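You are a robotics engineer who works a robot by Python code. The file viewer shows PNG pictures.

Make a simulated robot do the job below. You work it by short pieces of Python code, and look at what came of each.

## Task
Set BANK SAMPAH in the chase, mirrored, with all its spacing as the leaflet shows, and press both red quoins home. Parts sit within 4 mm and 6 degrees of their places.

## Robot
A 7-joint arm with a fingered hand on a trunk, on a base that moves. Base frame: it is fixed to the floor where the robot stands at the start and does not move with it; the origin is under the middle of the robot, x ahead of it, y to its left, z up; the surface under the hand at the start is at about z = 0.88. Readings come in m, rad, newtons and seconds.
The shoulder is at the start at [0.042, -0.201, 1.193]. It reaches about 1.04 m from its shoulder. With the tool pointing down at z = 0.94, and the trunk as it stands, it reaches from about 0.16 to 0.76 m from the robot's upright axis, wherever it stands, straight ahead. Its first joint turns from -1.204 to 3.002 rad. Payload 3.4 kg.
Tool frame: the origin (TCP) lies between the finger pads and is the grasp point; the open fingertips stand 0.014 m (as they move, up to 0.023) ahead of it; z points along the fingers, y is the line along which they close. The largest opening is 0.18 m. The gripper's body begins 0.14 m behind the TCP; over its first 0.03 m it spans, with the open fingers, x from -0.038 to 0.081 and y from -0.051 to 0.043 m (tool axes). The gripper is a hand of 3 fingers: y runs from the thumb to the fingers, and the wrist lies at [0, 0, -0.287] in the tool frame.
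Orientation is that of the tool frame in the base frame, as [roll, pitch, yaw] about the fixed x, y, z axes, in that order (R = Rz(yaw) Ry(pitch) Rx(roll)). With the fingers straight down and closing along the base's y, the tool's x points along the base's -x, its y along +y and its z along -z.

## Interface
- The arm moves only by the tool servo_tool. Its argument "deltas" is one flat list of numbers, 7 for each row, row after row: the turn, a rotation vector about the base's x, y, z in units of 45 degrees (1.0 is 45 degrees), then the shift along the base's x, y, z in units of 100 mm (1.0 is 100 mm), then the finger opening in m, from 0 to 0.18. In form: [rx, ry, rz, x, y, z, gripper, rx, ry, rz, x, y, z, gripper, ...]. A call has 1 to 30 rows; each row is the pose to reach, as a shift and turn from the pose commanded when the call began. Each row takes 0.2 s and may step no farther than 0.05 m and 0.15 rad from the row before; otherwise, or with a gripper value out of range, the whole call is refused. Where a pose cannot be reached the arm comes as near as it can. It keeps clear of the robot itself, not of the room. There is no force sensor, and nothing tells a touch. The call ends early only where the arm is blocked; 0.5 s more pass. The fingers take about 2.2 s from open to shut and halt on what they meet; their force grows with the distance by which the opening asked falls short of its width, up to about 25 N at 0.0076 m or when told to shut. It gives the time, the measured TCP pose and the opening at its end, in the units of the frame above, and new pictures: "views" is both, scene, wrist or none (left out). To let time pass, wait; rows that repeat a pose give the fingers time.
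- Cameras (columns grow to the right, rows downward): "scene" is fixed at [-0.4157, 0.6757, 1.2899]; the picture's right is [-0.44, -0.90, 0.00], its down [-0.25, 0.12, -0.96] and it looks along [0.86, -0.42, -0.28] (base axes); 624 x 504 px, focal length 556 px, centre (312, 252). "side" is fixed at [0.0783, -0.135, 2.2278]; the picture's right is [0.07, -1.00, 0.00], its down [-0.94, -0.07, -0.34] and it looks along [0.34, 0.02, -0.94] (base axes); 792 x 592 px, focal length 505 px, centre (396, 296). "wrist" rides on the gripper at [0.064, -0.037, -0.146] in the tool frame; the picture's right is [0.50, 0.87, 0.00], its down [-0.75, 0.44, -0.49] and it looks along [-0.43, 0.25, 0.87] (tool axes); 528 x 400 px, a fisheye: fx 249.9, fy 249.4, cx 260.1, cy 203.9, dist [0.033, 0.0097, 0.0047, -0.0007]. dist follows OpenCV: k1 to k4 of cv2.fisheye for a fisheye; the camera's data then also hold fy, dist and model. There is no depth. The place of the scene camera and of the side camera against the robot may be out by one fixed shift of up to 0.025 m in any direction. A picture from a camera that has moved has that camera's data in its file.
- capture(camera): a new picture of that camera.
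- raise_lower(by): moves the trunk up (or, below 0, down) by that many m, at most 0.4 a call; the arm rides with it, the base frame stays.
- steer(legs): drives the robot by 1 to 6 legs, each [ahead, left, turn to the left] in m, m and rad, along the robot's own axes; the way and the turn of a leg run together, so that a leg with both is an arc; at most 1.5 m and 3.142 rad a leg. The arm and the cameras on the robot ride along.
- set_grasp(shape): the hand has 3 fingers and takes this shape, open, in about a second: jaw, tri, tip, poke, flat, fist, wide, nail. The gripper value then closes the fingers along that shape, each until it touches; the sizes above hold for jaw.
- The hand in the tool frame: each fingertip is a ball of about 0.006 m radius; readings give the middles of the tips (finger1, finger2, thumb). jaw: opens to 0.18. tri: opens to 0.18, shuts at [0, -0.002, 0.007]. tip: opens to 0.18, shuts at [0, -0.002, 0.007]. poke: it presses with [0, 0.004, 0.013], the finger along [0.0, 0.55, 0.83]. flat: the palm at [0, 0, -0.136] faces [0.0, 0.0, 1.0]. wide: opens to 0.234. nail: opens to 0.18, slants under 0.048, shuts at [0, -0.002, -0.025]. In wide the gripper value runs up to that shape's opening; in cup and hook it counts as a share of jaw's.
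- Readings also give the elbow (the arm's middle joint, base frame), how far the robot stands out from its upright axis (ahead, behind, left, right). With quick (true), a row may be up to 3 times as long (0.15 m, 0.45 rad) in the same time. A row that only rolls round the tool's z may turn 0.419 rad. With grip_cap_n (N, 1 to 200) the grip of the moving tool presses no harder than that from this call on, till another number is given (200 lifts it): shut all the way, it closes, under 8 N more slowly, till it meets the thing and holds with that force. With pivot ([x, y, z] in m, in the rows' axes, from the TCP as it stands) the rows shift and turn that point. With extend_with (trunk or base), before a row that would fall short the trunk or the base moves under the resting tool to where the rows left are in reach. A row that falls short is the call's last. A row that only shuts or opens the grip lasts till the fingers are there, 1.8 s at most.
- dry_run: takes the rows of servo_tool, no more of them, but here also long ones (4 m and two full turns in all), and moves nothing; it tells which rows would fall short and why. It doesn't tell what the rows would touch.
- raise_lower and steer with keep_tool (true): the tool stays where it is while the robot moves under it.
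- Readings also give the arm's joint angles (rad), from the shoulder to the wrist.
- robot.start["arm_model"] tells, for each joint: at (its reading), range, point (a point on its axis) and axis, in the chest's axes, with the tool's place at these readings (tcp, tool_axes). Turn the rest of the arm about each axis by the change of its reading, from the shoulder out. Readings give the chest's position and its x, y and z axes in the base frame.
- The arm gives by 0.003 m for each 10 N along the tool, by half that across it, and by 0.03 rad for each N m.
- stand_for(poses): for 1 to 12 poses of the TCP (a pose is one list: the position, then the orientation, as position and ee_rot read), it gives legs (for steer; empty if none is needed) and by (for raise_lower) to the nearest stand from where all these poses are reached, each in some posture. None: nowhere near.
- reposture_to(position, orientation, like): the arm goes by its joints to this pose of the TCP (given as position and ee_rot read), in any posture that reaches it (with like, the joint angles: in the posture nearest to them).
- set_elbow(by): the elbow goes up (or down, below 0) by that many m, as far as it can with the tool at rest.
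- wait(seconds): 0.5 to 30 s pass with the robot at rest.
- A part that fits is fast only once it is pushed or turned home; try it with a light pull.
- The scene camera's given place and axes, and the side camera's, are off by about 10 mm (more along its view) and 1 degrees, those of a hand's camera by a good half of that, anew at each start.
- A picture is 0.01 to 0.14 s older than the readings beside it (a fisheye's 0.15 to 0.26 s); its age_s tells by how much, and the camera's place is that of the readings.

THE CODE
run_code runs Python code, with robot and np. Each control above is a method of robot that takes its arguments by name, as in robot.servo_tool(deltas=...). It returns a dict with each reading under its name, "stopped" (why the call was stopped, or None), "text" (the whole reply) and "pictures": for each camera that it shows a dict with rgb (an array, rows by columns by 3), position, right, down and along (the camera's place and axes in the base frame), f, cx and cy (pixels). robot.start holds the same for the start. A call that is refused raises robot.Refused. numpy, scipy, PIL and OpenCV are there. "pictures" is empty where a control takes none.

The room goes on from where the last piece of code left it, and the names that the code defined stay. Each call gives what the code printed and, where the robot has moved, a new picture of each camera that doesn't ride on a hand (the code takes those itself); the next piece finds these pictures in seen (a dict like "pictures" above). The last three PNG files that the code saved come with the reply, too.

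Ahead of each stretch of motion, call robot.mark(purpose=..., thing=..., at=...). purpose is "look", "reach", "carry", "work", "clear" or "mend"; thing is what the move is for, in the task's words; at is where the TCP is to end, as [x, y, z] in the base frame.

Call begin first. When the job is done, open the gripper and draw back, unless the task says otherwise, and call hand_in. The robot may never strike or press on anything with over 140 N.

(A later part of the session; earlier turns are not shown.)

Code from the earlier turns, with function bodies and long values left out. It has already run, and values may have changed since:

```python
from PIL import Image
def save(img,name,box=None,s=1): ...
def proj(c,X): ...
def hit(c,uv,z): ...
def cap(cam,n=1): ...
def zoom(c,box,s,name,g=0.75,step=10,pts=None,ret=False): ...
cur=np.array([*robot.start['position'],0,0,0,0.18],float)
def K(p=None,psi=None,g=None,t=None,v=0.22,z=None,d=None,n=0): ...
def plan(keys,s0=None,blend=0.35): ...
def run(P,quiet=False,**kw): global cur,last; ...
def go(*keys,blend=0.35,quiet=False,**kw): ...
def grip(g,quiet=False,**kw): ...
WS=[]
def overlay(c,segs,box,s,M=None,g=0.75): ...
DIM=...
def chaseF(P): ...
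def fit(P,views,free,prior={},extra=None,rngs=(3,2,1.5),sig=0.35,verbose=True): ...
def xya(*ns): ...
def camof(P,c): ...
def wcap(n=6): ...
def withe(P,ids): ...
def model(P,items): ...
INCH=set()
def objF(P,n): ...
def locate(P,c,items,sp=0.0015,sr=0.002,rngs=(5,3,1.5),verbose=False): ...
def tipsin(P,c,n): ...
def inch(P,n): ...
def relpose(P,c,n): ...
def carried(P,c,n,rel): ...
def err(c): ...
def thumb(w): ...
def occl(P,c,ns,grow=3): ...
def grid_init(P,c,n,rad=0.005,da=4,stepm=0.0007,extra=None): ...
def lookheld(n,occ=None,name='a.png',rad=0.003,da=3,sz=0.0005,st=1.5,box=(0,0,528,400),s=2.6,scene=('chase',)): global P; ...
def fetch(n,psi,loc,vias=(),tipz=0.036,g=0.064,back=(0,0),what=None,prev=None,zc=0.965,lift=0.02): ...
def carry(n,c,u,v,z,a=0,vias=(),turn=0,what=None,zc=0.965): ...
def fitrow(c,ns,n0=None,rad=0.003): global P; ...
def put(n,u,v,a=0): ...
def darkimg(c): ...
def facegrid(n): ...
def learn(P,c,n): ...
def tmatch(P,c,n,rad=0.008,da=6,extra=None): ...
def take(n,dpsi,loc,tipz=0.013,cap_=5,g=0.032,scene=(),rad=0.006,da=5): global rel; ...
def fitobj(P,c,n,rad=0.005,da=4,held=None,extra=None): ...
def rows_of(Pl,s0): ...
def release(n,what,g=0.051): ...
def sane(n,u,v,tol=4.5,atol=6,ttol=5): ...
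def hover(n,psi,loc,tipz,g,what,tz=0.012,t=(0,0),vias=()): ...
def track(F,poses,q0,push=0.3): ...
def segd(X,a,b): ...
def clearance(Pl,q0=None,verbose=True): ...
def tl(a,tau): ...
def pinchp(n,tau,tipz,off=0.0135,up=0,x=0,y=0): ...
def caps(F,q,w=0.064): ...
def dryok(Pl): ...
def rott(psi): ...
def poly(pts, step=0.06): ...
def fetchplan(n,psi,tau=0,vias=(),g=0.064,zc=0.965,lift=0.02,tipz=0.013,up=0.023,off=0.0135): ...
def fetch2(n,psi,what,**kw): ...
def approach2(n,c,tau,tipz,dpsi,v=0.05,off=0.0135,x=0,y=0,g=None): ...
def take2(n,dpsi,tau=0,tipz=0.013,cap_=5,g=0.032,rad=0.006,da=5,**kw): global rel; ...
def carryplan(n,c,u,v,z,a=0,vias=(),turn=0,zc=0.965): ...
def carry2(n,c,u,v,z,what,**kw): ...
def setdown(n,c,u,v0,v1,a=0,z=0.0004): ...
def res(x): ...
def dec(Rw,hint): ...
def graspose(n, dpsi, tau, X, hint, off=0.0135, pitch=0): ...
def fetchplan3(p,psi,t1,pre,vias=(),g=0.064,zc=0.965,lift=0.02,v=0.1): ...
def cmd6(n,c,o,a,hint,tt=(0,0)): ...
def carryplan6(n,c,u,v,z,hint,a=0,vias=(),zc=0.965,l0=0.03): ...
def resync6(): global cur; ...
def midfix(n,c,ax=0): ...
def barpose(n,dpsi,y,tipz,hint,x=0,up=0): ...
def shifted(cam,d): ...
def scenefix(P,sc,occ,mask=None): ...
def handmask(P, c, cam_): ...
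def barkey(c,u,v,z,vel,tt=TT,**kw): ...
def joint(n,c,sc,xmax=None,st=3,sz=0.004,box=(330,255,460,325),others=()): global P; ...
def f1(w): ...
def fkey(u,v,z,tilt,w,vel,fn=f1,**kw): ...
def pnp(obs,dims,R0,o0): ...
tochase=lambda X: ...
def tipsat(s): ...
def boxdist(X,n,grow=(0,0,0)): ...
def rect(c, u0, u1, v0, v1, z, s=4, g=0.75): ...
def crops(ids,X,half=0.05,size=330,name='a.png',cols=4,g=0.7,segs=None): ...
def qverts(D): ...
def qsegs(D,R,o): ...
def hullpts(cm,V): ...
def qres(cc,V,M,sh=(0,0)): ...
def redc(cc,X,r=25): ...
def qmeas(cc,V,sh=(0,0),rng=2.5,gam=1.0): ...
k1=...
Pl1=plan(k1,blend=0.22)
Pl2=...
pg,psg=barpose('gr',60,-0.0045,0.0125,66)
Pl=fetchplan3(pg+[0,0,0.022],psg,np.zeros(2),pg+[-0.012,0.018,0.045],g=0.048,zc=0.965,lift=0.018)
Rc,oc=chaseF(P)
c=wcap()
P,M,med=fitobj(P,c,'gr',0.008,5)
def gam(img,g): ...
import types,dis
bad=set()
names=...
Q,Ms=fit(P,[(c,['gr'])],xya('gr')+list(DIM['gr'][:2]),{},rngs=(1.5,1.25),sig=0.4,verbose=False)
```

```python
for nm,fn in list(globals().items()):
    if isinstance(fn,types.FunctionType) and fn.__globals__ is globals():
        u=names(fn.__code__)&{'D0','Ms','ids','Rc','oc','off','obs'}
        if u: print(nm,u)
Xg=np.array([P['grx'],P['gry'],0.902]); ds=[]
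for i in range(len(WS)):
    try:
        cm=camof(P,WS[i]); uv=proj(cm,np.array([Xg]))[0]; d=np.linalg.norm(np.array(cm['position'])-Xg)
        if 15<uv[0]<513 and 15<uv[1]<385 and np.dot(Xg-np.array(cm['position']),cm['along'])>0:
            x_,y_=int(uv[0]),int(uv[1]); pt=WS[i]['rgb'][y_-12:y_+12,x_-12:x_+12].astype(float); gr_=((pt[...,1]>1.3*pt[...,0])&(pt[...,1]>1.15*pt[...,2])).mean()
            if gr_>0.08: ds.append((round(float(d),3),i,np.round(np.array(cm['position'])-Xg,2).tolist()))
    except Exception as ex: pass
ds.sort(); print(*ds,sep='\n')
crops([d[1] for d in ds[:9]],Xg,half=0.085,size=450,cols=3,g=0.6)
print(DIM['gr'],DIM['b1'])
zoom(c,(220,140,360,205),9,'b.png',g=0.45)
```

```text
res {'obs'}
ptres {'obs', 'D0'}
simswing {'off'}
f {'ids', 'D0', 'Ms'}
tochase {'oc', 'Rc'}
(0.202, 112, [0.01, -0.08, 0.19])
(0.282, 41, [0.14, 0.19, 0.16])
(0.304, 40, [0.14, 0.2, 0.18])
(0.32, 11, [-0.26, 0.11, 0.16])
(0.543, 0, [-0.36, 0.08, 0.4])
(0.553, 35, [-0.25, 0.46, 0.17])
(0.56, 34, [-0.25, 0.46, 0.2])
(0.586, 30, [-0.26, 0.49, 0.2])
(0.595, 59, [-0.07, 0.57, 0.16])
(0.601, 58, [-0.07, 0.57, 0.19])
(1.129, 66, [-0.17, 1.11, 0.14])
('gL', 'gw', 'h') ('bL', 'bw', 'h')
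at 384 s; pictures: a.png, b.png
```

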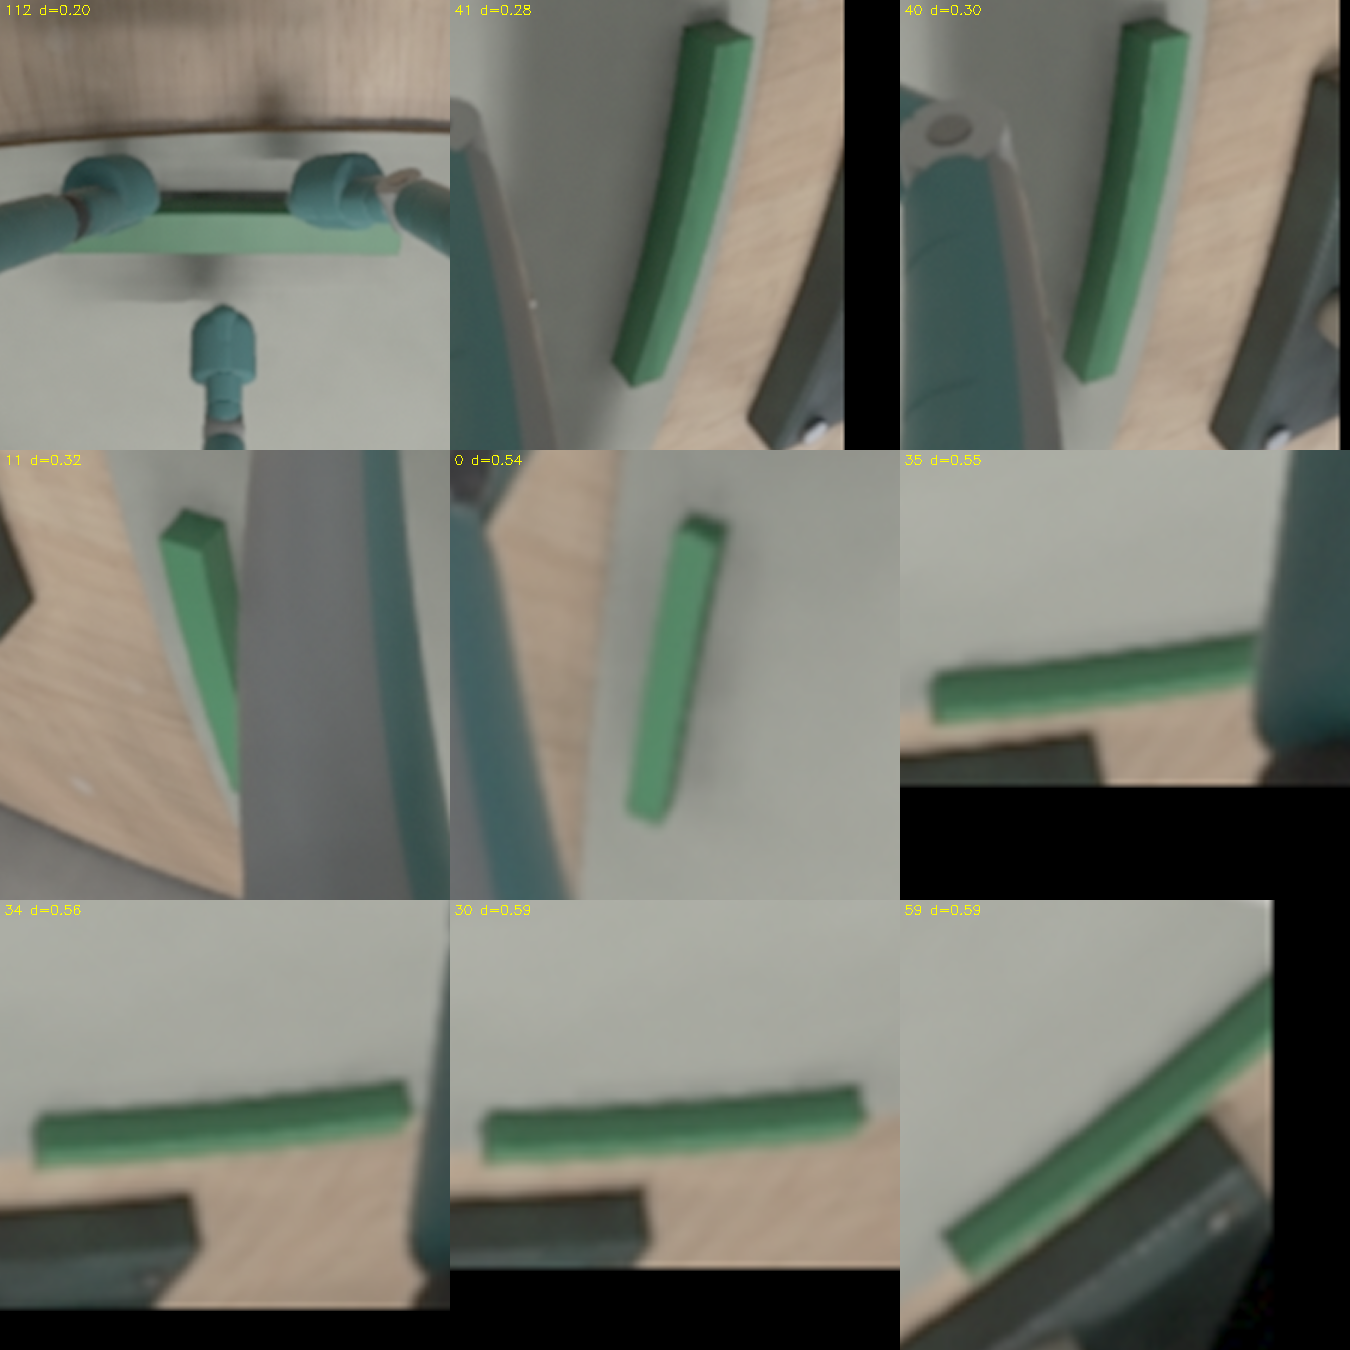

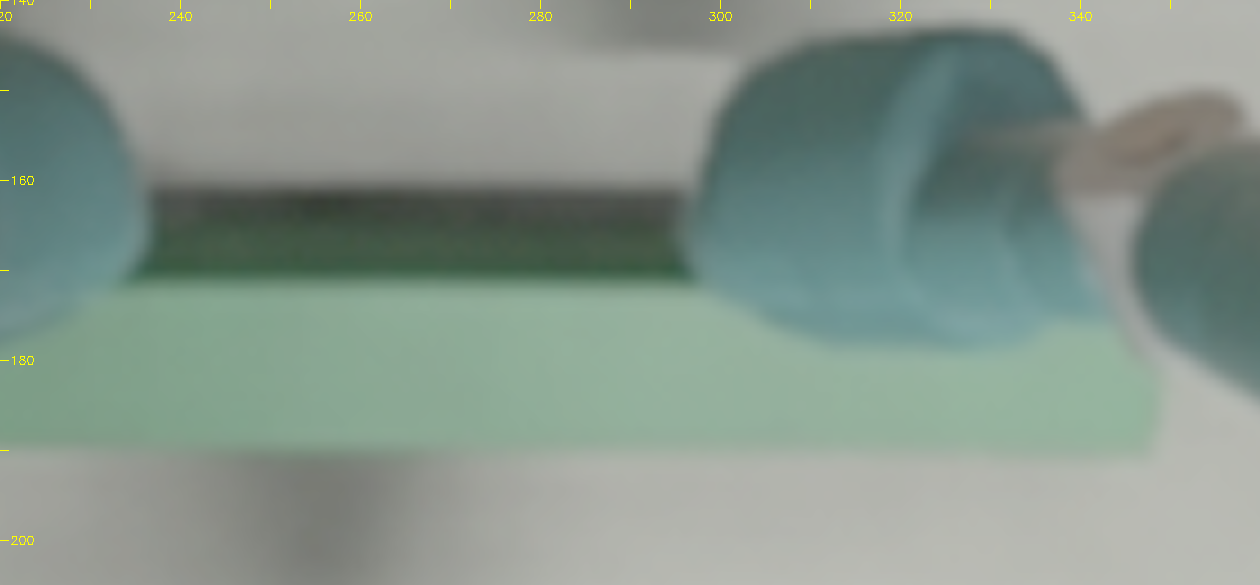

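```python
P['gw']=0.016; P['gL']=0.134
P,M,med=fitobj(P,c,'gr',0.002,1)
pg,psg=barpose('gr',60,-0.0043,0.0122,66)
go(K(pg-err(c)+[0,0,0.008],psg,g=0.044,v=0.06),K(pg-err(c),v=0.04),blend=0.2)
c=wcap(); P=withe(P,[c['id']]); P,M,med=fitobj(P,c,'gr',0.002,1); print(tipsin(P,c,'gr').tolist())
T_=tipsin(P,c,'gr')
if 9.5<T_[:3,2].mean()<13.6:
    grip(0.0175,grip_cap_n=5)
    c=wcap(); P=withe(P,[c['id']]); P,M,med=fitobj(P,c,'gr',0.003,2); print(len(M),med,tipsin(P,c,'gr').tolist()); rel=relpose(P,c,'gr')
save(overlay(camof(P,c),model(P,['gr'])[0],(130,100,400,280),4.6,M),'a.png')
```

```text
t 384.7 pos [ 0.6721 -0.3319  0.9132] err mm [ 0.3  1.2 -0.4] rot err deg [-0.35  0.06  0.32] w 0.0446 stop None
   tips [[0.0244, 0.0133, 0.0069], [-0.0242, 0.0139, 0.0069], [-0.0004, -0.0287, 0.0064]] q [1.67, 1.215, -1.665, 0.747, -1.532, 1.539, 0.223]
view 113 [[0.3, 1.2, -0.4, -6.1, 1.0, 5.6], [0.3, 0.6, 0.5, -6.2, 0.4, 6.9]]
[[-24.8, -17.8, 13.0], [-1.4, 24.8, 12.8], [24.0, -16.9, 13.5], [-1.2, -3.1, 19.8]]
t 385.9 pos [ 0.6718 -0.3321  0.9133] err mm [ 0.   1.  -0.3] rot err deg [-0.33  0.11  0.26] w 0.0215 stop None
   tips [[0.0105, 0.0042, 0.0049], [-0.0146, 0.0093, 0.007], [0.0003, -0.0142, 0.0068]] q [1.67, 1.215, -1.665, 0.747, -1.532, 1.539, 0.223]
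view 114 [[0.0, 1.0, -0.3, -5.7, 1.9, 4.6], [0.1, 0.4, 0.7, -6.3, 0.3, 6.4]]
22 0.08839626882721432 [[-8.4, -12.1, 15.1], [0.0, 12.0, 12.8], [12.7, -12.8, 13.1], [0.6, -5.2, 19.9]]
at 386 s; pictures: scene, side, a.png
```

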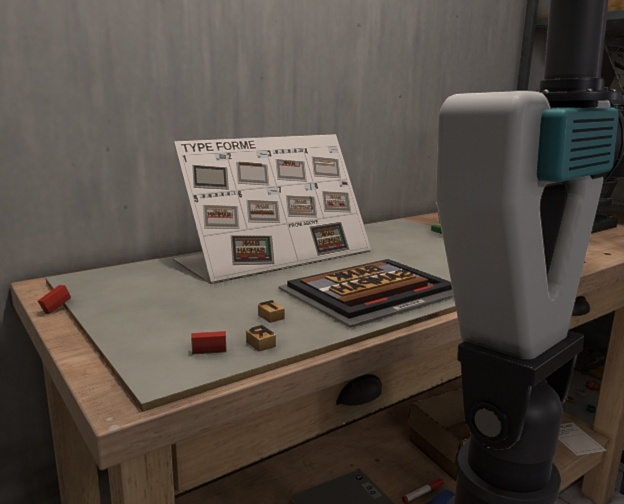

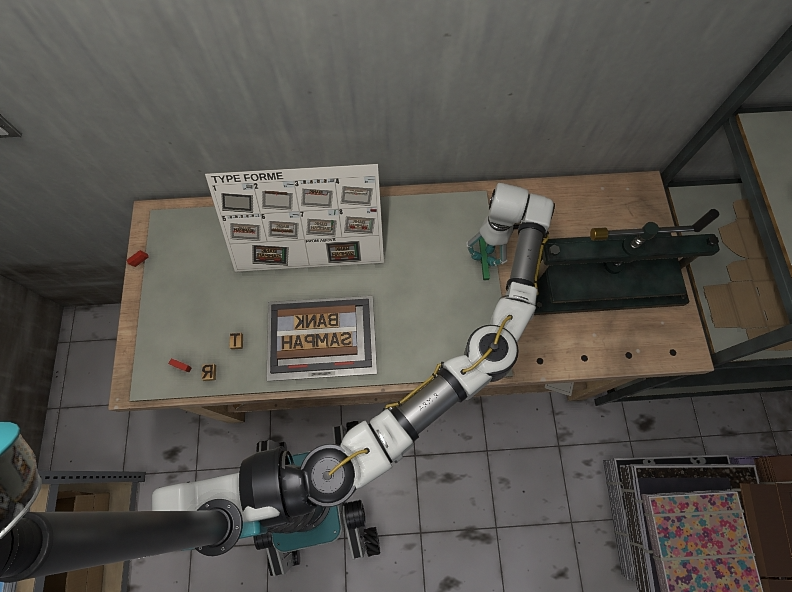

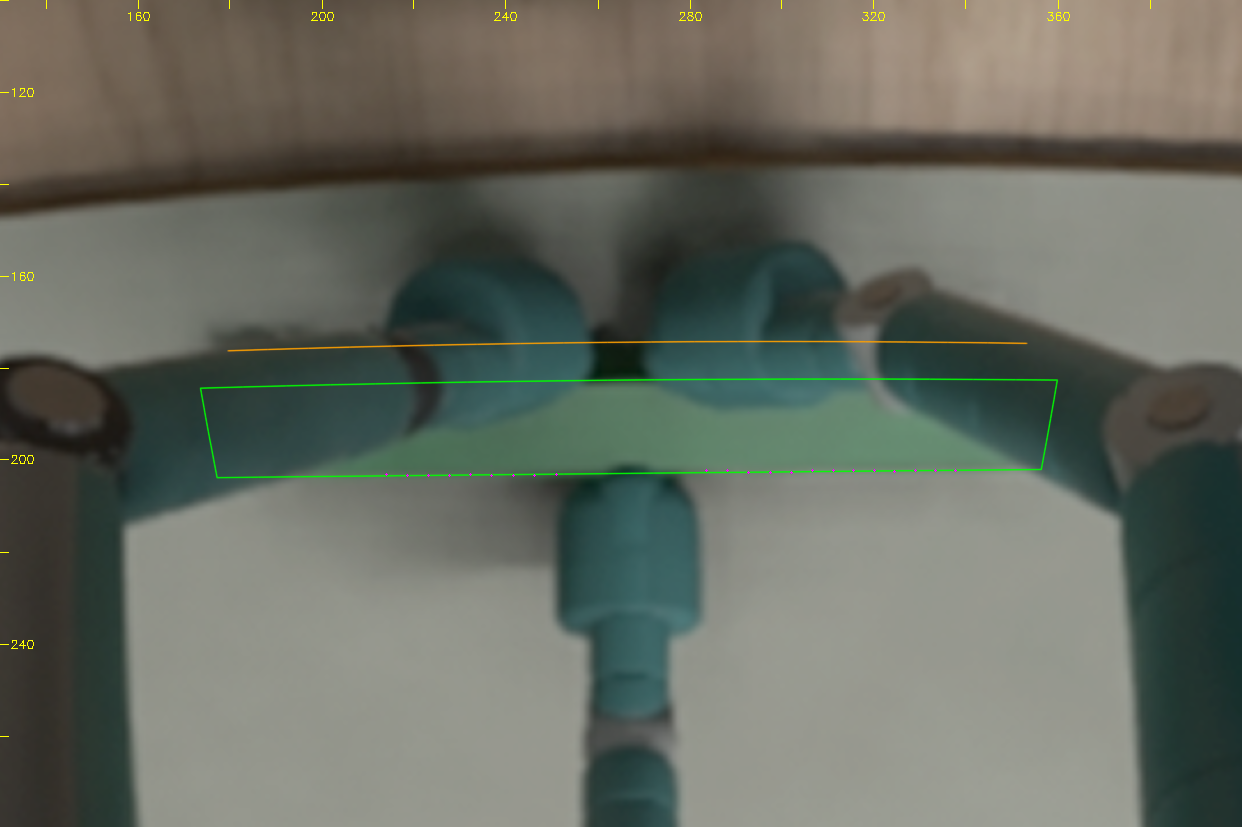

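```python
Ro,o=objF(P,'gr'); o=o+Ro@[0.0015,0,0]; P['grx'],P['gry']=o[:2]; rel=relpose(P,c,'gr')
Pl,p=carryplan('gr',c,-0.0705,-0.2204,0.022,zc=0.955); dryok(Pl); clearance(Pl)
robot.mark(purpose='carry',thing='green side stick',at=(p+[0,0,0.008]).tolist()); run(Pl)
c=wcap(); P=withe(P,[c['id']]); carried(P,c,'gr',rel); P=locate(P,occl(P,c,['gr']+list(INCH),4),['chase']); carried(P,c,'gr',rel)
print(inch(P,'gr'),P['grt0'],P['grt1'])
sc=cap('scene',4)
save(overlay(camof(P,c),model(P,['gr','chase'])[0],(0,0,528,400),2.6),'a.png')
save(overlay(camof(P,sc),model(P,['gr','chase'])[0],(350,235,460,305),12),'b.png')
```

```text
leaflet clearance 0.120 fing row 7 of 14; joint margin 0.37; end q [ 1.75  1.36 -1.66  2.1  -1.53  1.59  1.42] elbow [ 0.27 -0.32  1.22]
t 389.9 pos [ 0.4293 -0.0026  0.9459] err mm [0.  1.4 1.5] rot err deg [-0.25  0.01 -0.01] w 0.018 stop None
   tips [[0.0127, 0.0069, 0.0068], [-0.0136, 0.0072, 0.0069], [0.0001, -0.0145, 0.0062]] q [1.635, 1.349, -1.532, 2.103, -1.552, 1.618, 1.429]
view 115 [[0.0, 1.4, 1.5, -4.3, 0.1, -0.1], [-2.1, -0.3, 1.1, -3.3, -0.4, -0.0]]
n 222 tool err mm/mrad [-0.5 -0.6  1.6 -3.5  1.3 -1.3]
[ -70.8 -221.5   23.3   -0.3] 0.09301665258381064 0.026435414312887973
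at 390 s; pictures: scene, side, a.png, b.png
```

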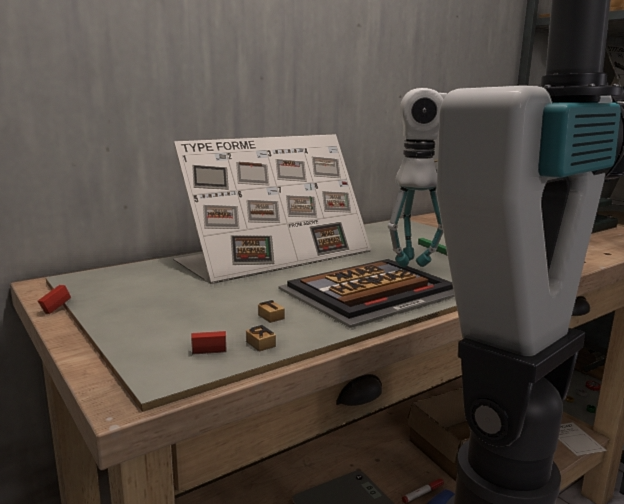

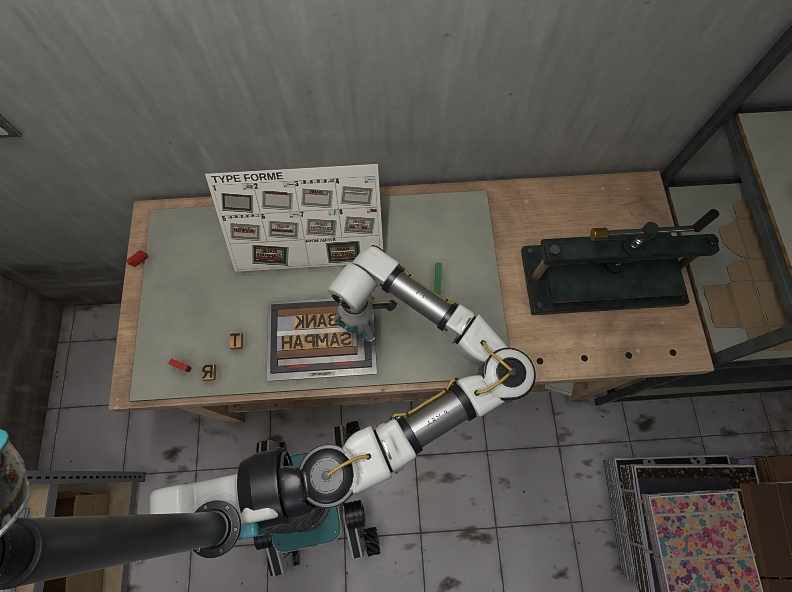

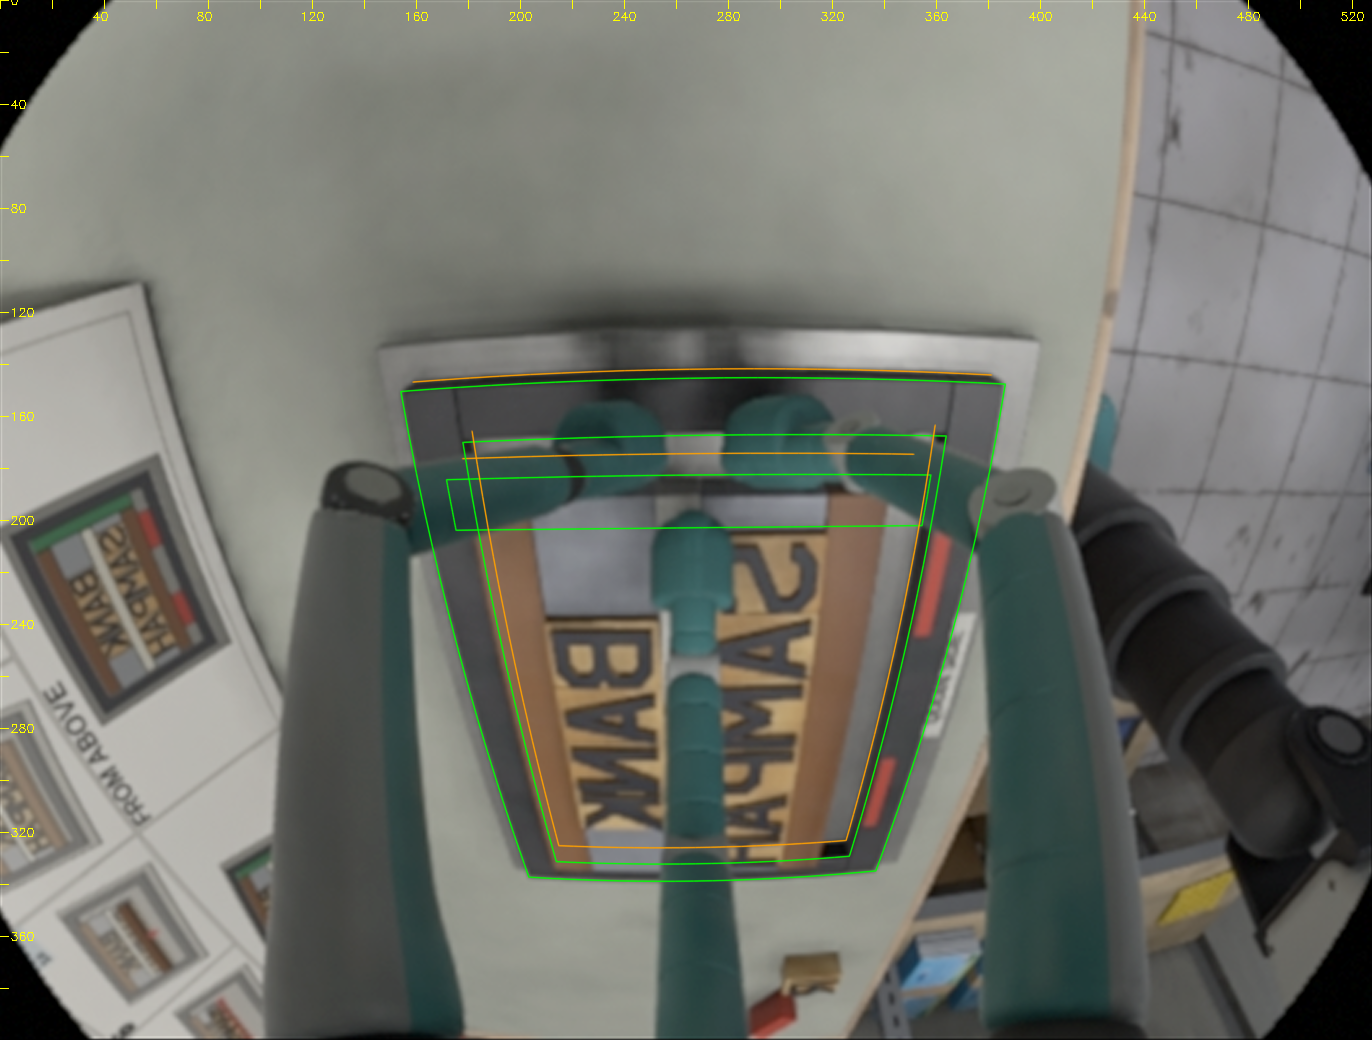

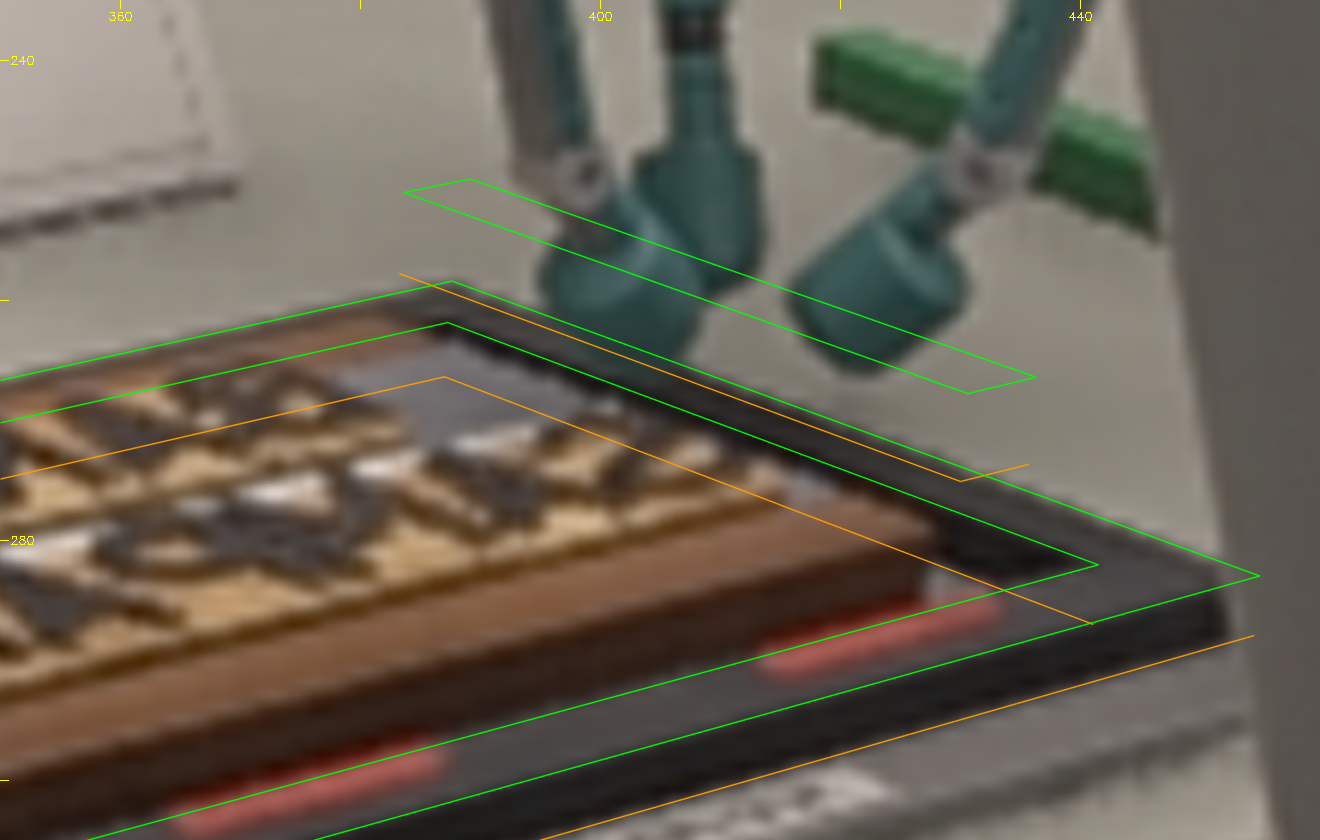

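```python
sd=cap('side',4)
for k in('z','t0','t1'): P.pop('gr'+k,None)
zoom(sd,(400,240,480,320),10,'a.png'); zoom(sc,(405,225,455,265),18,'b.png')
```

```text
at 390 s; pictures: a.png, b.png
```

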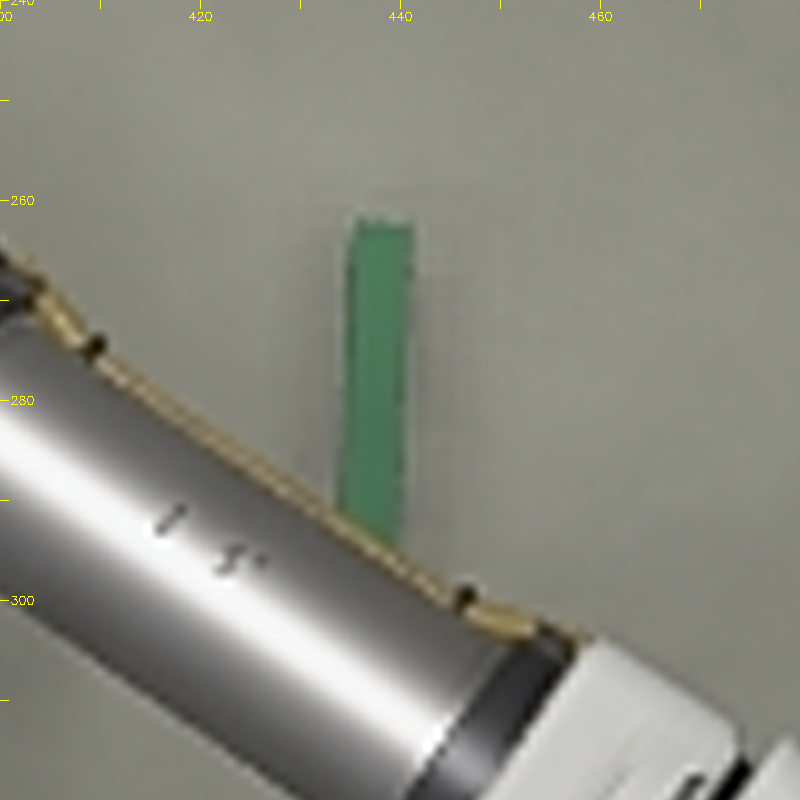

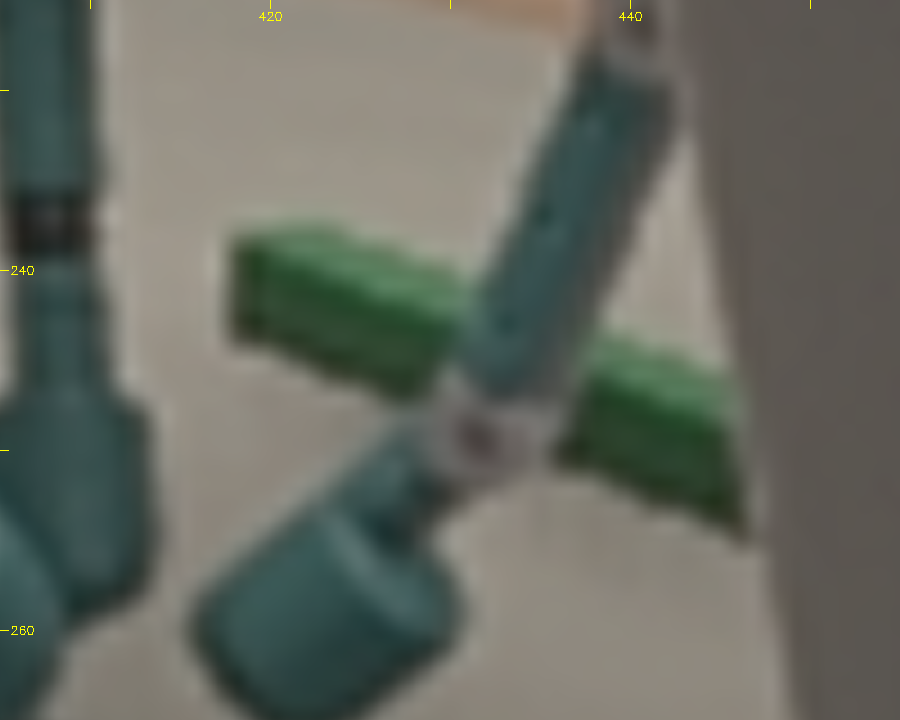

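```python
zt=P['zm']+0.015
A_=hit(camof(P,sd),np.array([[438.4,262.2],[437.0,290.]]),zt); B_=hit(camof(P,sc),np.array([[420.8,237.8]]),zt); print(A_,B_)
dv=A_[0]-A_[1]; ag=np.degrees(np.arctan2(dv[1],dv[0])); og=A_[0]-dv/np.linalg.norm(dv)*0.067
P['grx'],P['gry'],P['gra_']=og[0],og[1],ag; print(og,ag)
pg,psg=barpose('gr',60,-0.0045,0.0125,66)
Pl=plan([K(np.r_[cur[:2]*0.7+pg[:2]*0.3,0.955],g=0.03),K(pg+[-0.012,0.018,0.04],psg,t=(0,0),g=0.048),K(pg+[0,0,0.022],v=0.1)])
dryok(Pl); clearance(Pl)
robot.mark(purpose='mend',thing='green side stick',at=pg.tolist()); run(Pl)
c=wcap(); P=withe(P,[c['id']]); P,M,med=fitobj(P,c,'gr',0.008,5)
print(len(M),med,[P[k] for k in ('grx','gry','gra_')],tipsin(P,c,'gr').tolist())
Q,Ms=fit(P,[(c,['gr'])],xya('gr')+['gw'],{},rngs=(1.5,1.25),sig=0.4,verbose=False); print(Q['gw'])
save(overlay(camof(P,c),model(P,['gr'])[0],(130,100,400,280),4.6,M),'a.png')
zoom(c,(220,140,360,205),9,'b.png',g=0.45)
```

```text
[[ 0.6422 -0.2003  0.909 ]
 [ 0.5588 -0.2004  0.909 ]] [[ 0.6406 -0.2023  0.909 ]]
[ 0.5752 -0.2004  0.909 ] 0.050756301259051485
leaflet clearance 0.119 fing row 5 of 9; joint margin 0.38; end q [ 1.62  1.43 -1.55  1.44 -1.58  1.59  0.8 ] elbow [ 0.24 -0.34  1.22]
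t 392.1 pos [ 0.5749 -0.2046  0.9355] err mm [-0.3  0.3 -0.4] rot err deg [0.03 0.29 0.2 ] w 0.0474 stop None
   tips [[0.026, 0.0148, 0.0068], [-0.0259, 0.0141, 0.0063], [-0.0001, -0.0298, 0.0066]] q [1.555, 1.433, -1.464, 1.463, -1.59, 1.613, 0.817]
view 116 [[-0.3, 0.3, -0.4, 0.6, 5.0, 3.5], [-2.3, -0.3, 0.0, -0.5, 5.2, 5.5]]
59 0.11127592342852181 [np.float64(0.574529829014148), np.float64(-0.20222795823093598), np.float64(0.18415698898979263)] [[-26.4, -17.7, 35.3], [0.0, 26.9, 35.7], [25.2, -17.4, 35.3], [-0.6, -2.6, 42.0]]
0.015921766400946988
at 392 s; pictures: scene, side, a.png, b.png
```

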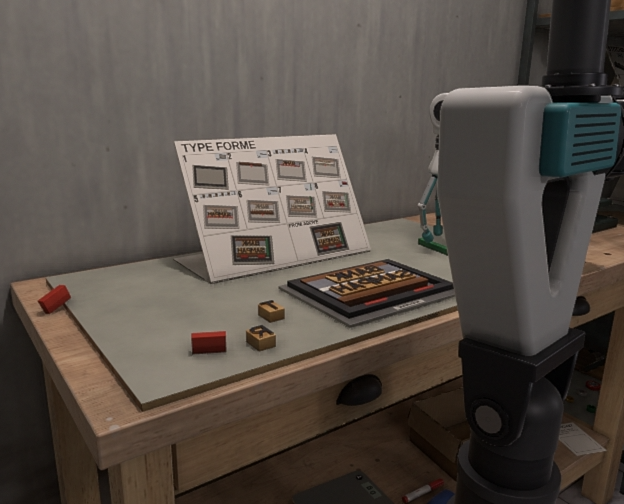

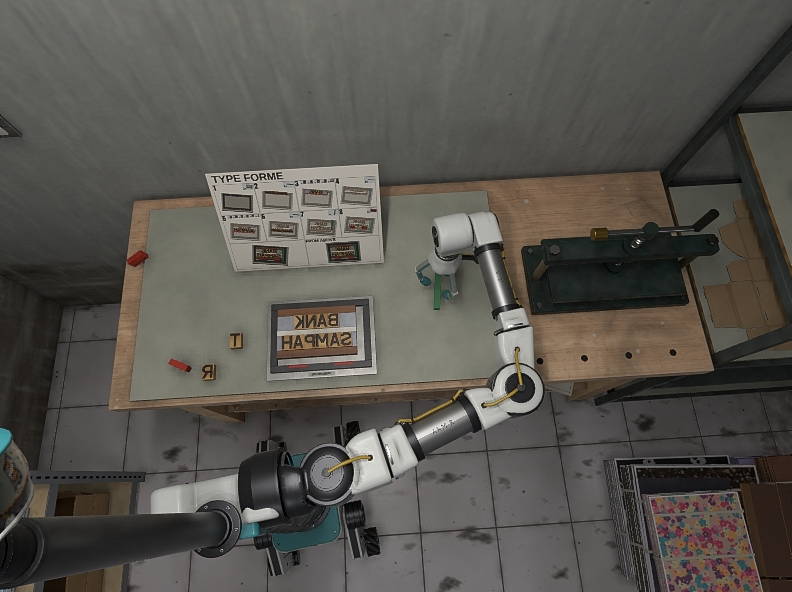

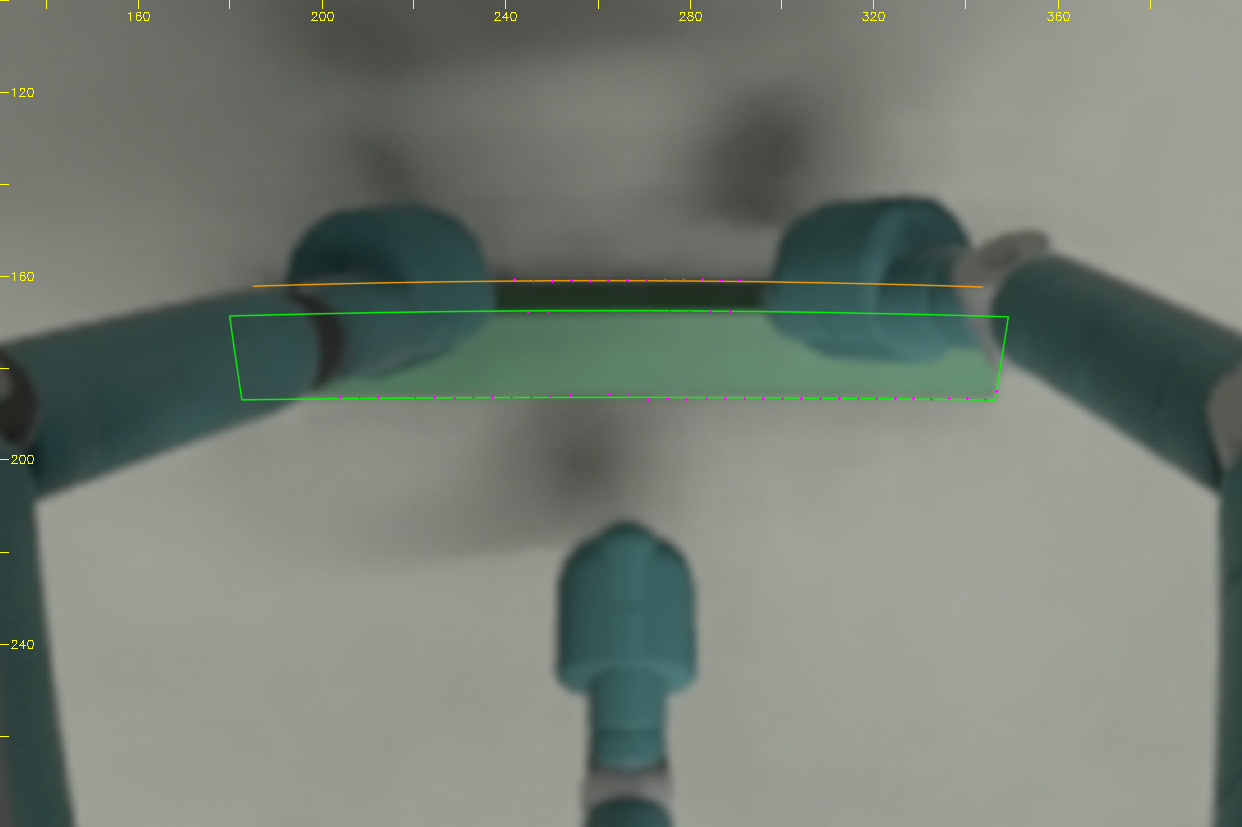

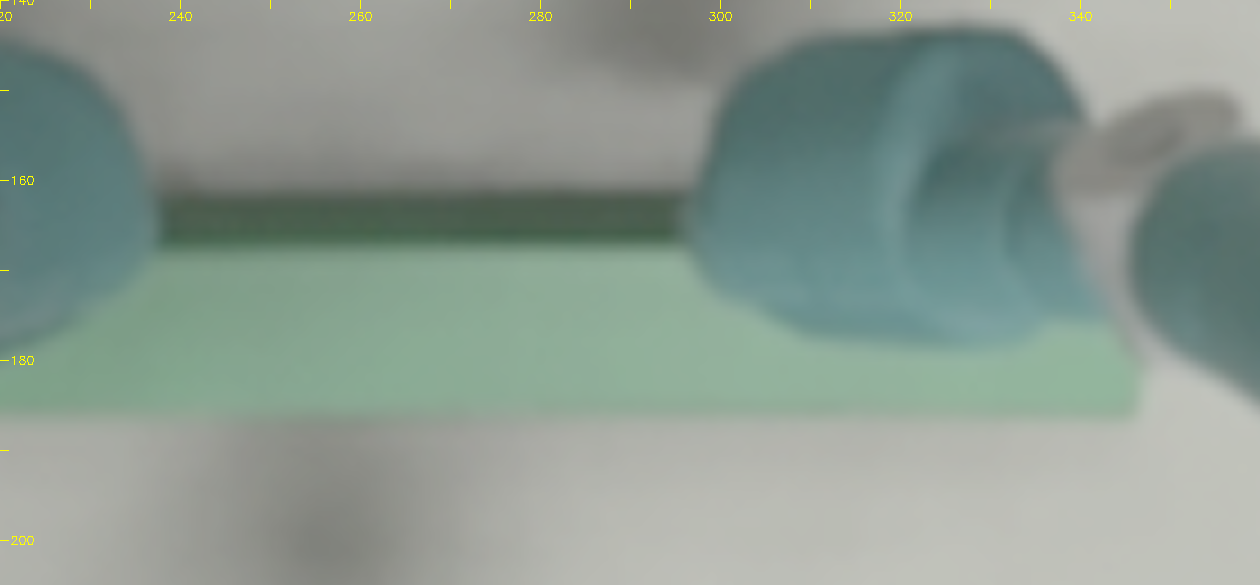

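```python
pg,psg=barpose('gr',60,-0.0046,0.0087,66)
go(K(pg-err(c)+[0,0,0.008],g=0.044,v=0.06),K(pg-err(c),v=0.04),blend=0.2)
c=wcap(); P=withe(P,[c['id']]); x0=P['grx']; P,M,med=fitobj(P,c,'gr',0.002,1); P['grx']=x0; T_=tipsin(P,c,'gr'); print(T_.tolist()); xt=T_[3,0]
if 7<T_[:3,2].mean()<10.8:
    grip(0.0165,grip_cap_n=5)
    c=wcap(); P=withe(P,[c['id']]); P,M,med=fitobj(P,c,'gr',0.003,2)
    Ro,o=objF(P,'gr'); o=o+Ro@[(tipsin(P,c,'gr')[3,0]-xt)*1e-3,0,0]; P['grx'],P['gry']=o[:2]
    print(len(M),med,tipsin(P,c,'gr').tolist()); rel=relpose(P,c,'gr')
save(overlay(camof(P,c),model(P,['gr'])[0],(130,100,400,280),4.6,M),'a.png')
```

```text
t 393.3 pos [ 0.5759 -0.2068  0.9077] err mm [ 0.1  0.1 -2.3] rot err deg [-0.03  0.19  0.2 ] w 0.0432 stop None
   tips [[0.0237, 0.0138, 0.0081], [-0.0238, 0.0146, 0.0074], [-0.0001, -0.0289, 0.0075]] q [1.51, 1.435, -1.48, 1.459, -1.59, 1.548, 0.813]
view 117 [[0.1, 0.1, -2.3, -0.4, 3.2, 3.5], [-1.6, -0.9, -1.1, -2.4, 2.8, 4.6]]
[[-23.5, -19.8, 7.1], [-0.4, 21.7, 7.7], [25.4, -20.6, 7.6], [0.3, -6.2, 15.1]]
t 394.5 pos [ 0.5758 -0.2069  0.9076] err mm [ 0.  -0.  -2.4] rot err deg [-0.03  0.19  0.2 ] w 0.0211 stop None
   tips [[0.0117, 0.0049, 0.0057], [-0.0151, 0.0089, 0.007], [0.0003, -0.0135, 0.0065]] q [1.51, 1.435, -1.48, 1.459, -1.59, 1.548, 0.813]
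view 118 [[0.0, -0.0, -2.4, -0.4, 3.2, 3.5], [-1.7, -0.9, -1.2, -2.3, 2.6, 4.4]]
27 0.20595900540315001 [[-10.1, -13.1, 9.4], [0.6, 11.7, 8.0], [11.5, -13.2, 8.5], [0.3, -5.8, 15.1]]
at 395 s; pictures: scene, side, a.png
```

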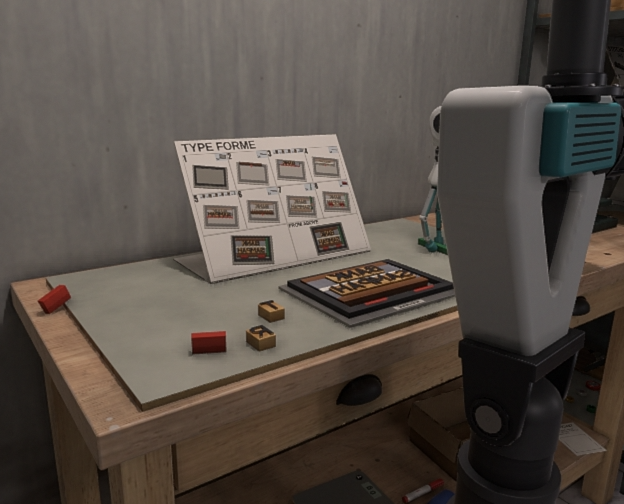

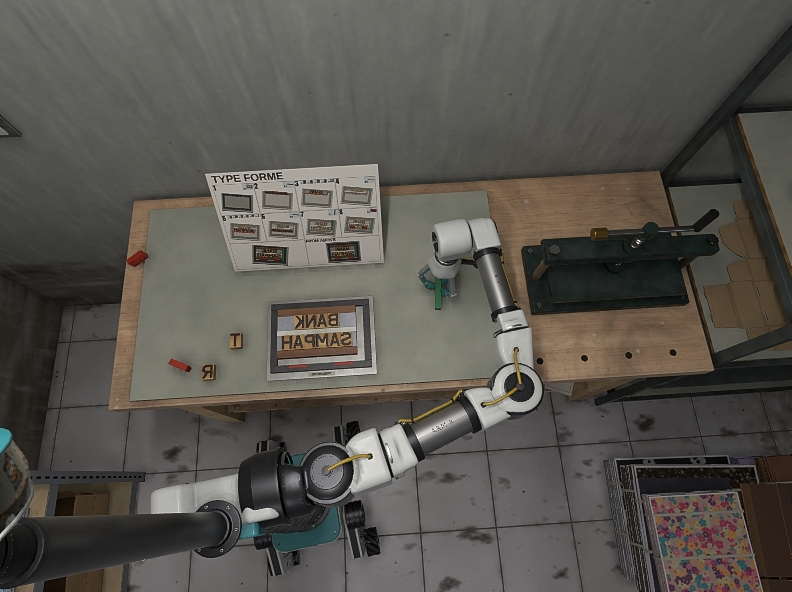

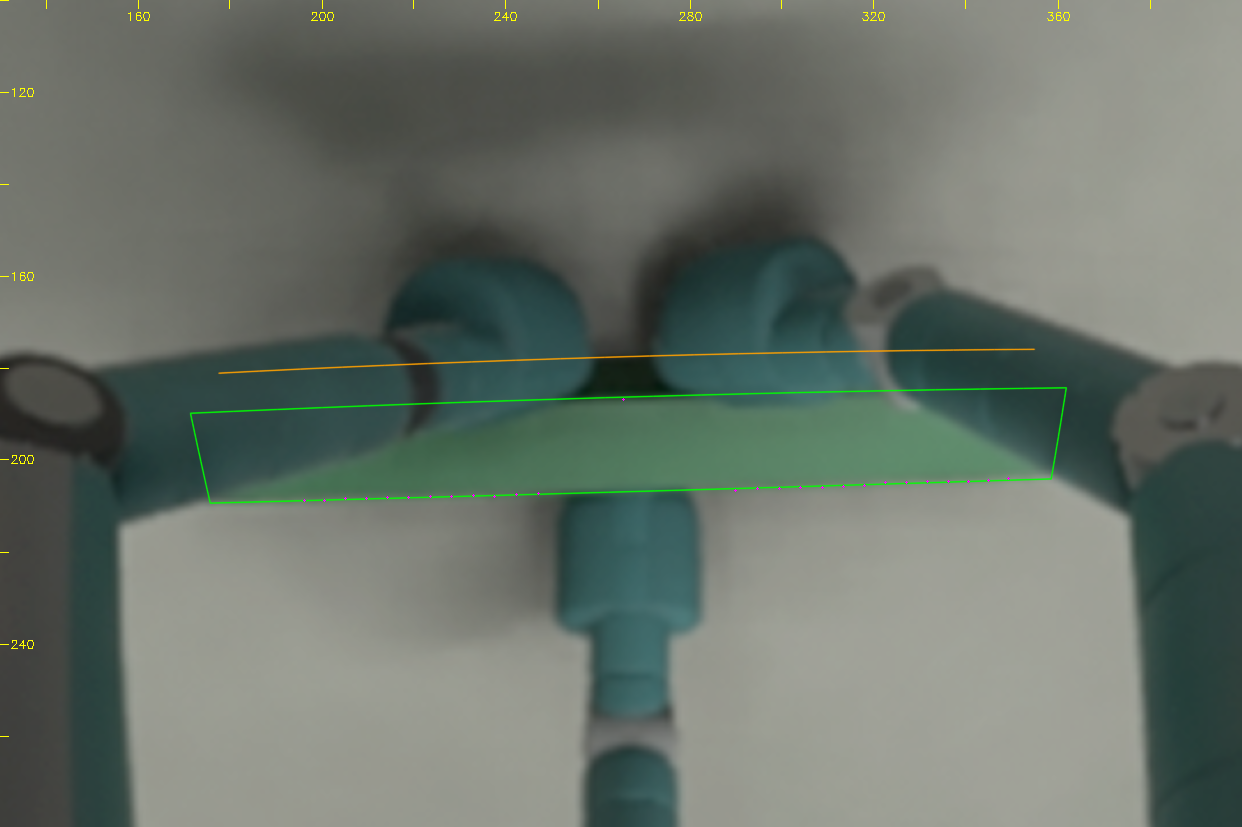

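```python
Pl,p=carryplan('gr',c,-0.0700,-0.2198,0.021,zc=0.945); dryok(Pl); clearance(Pl)
robot.mark(purpose='carry',thing='green side stick',at=(p+[0,0,0.012]).tolist()); run(Pl)
c=wcap(); P=withe(P,[c['id']]); carried(P,c,'gr',rel); P=locate(P,occl(P,c,['gr']+list(INCH),4),['chase']); carried(P,c,'gr',rel)
print(inch(P,'gr'),P['grt0'],P['grt1'])
sc=cap('scene',4)
save(overlay(camof(P,c),model(P,['gr','chase'])[0],(130,100,400,280),4.6),'a.png')
save(overlay(camof(P,sc),model(P,['gr','chase'])[0],(350,235,460,305),12),'b.png')
```

```text
leaflet clearance 0.117 fing row 4 of 11; joint margin 0.38; end q [ 1.55  1.35 -1.46  2.09 -1.57  1.61  1.43] elbow [ 0.27 -0.32  1.21]
t 397.2 pos [ 0.4303 -0.0014  0.9397] err mm [-1.2  1.6 -0.2] rot err deg [-0.55  0.02  0.05] w 0.0197 stop None
   tips [[0.0107, 0.0053, 0.0061], [-0.0158, 0.009, 0.0085], [-0.0001, -0.0136, 0.0061]] q [1.484, 1.333, -1.375, 2.101, -1.58, 1.648, 1.456]
view 119 [[-1.2, 1.6, -0.2, -9.7, 0.4, 0.8], [-2.7, 1.5, 0.5, -7.6, 1.1, 3.2]]
n 214 tool err mm/mrad [-1.7 -0.6  2.2 -8.2  2.1 -1.5]
[ -70.8 -220.1   24.1   -0.3] -0.3907735495607514 -0.012441055004145194
at 397 s; pictures: scene, side, a.png, b.png
```

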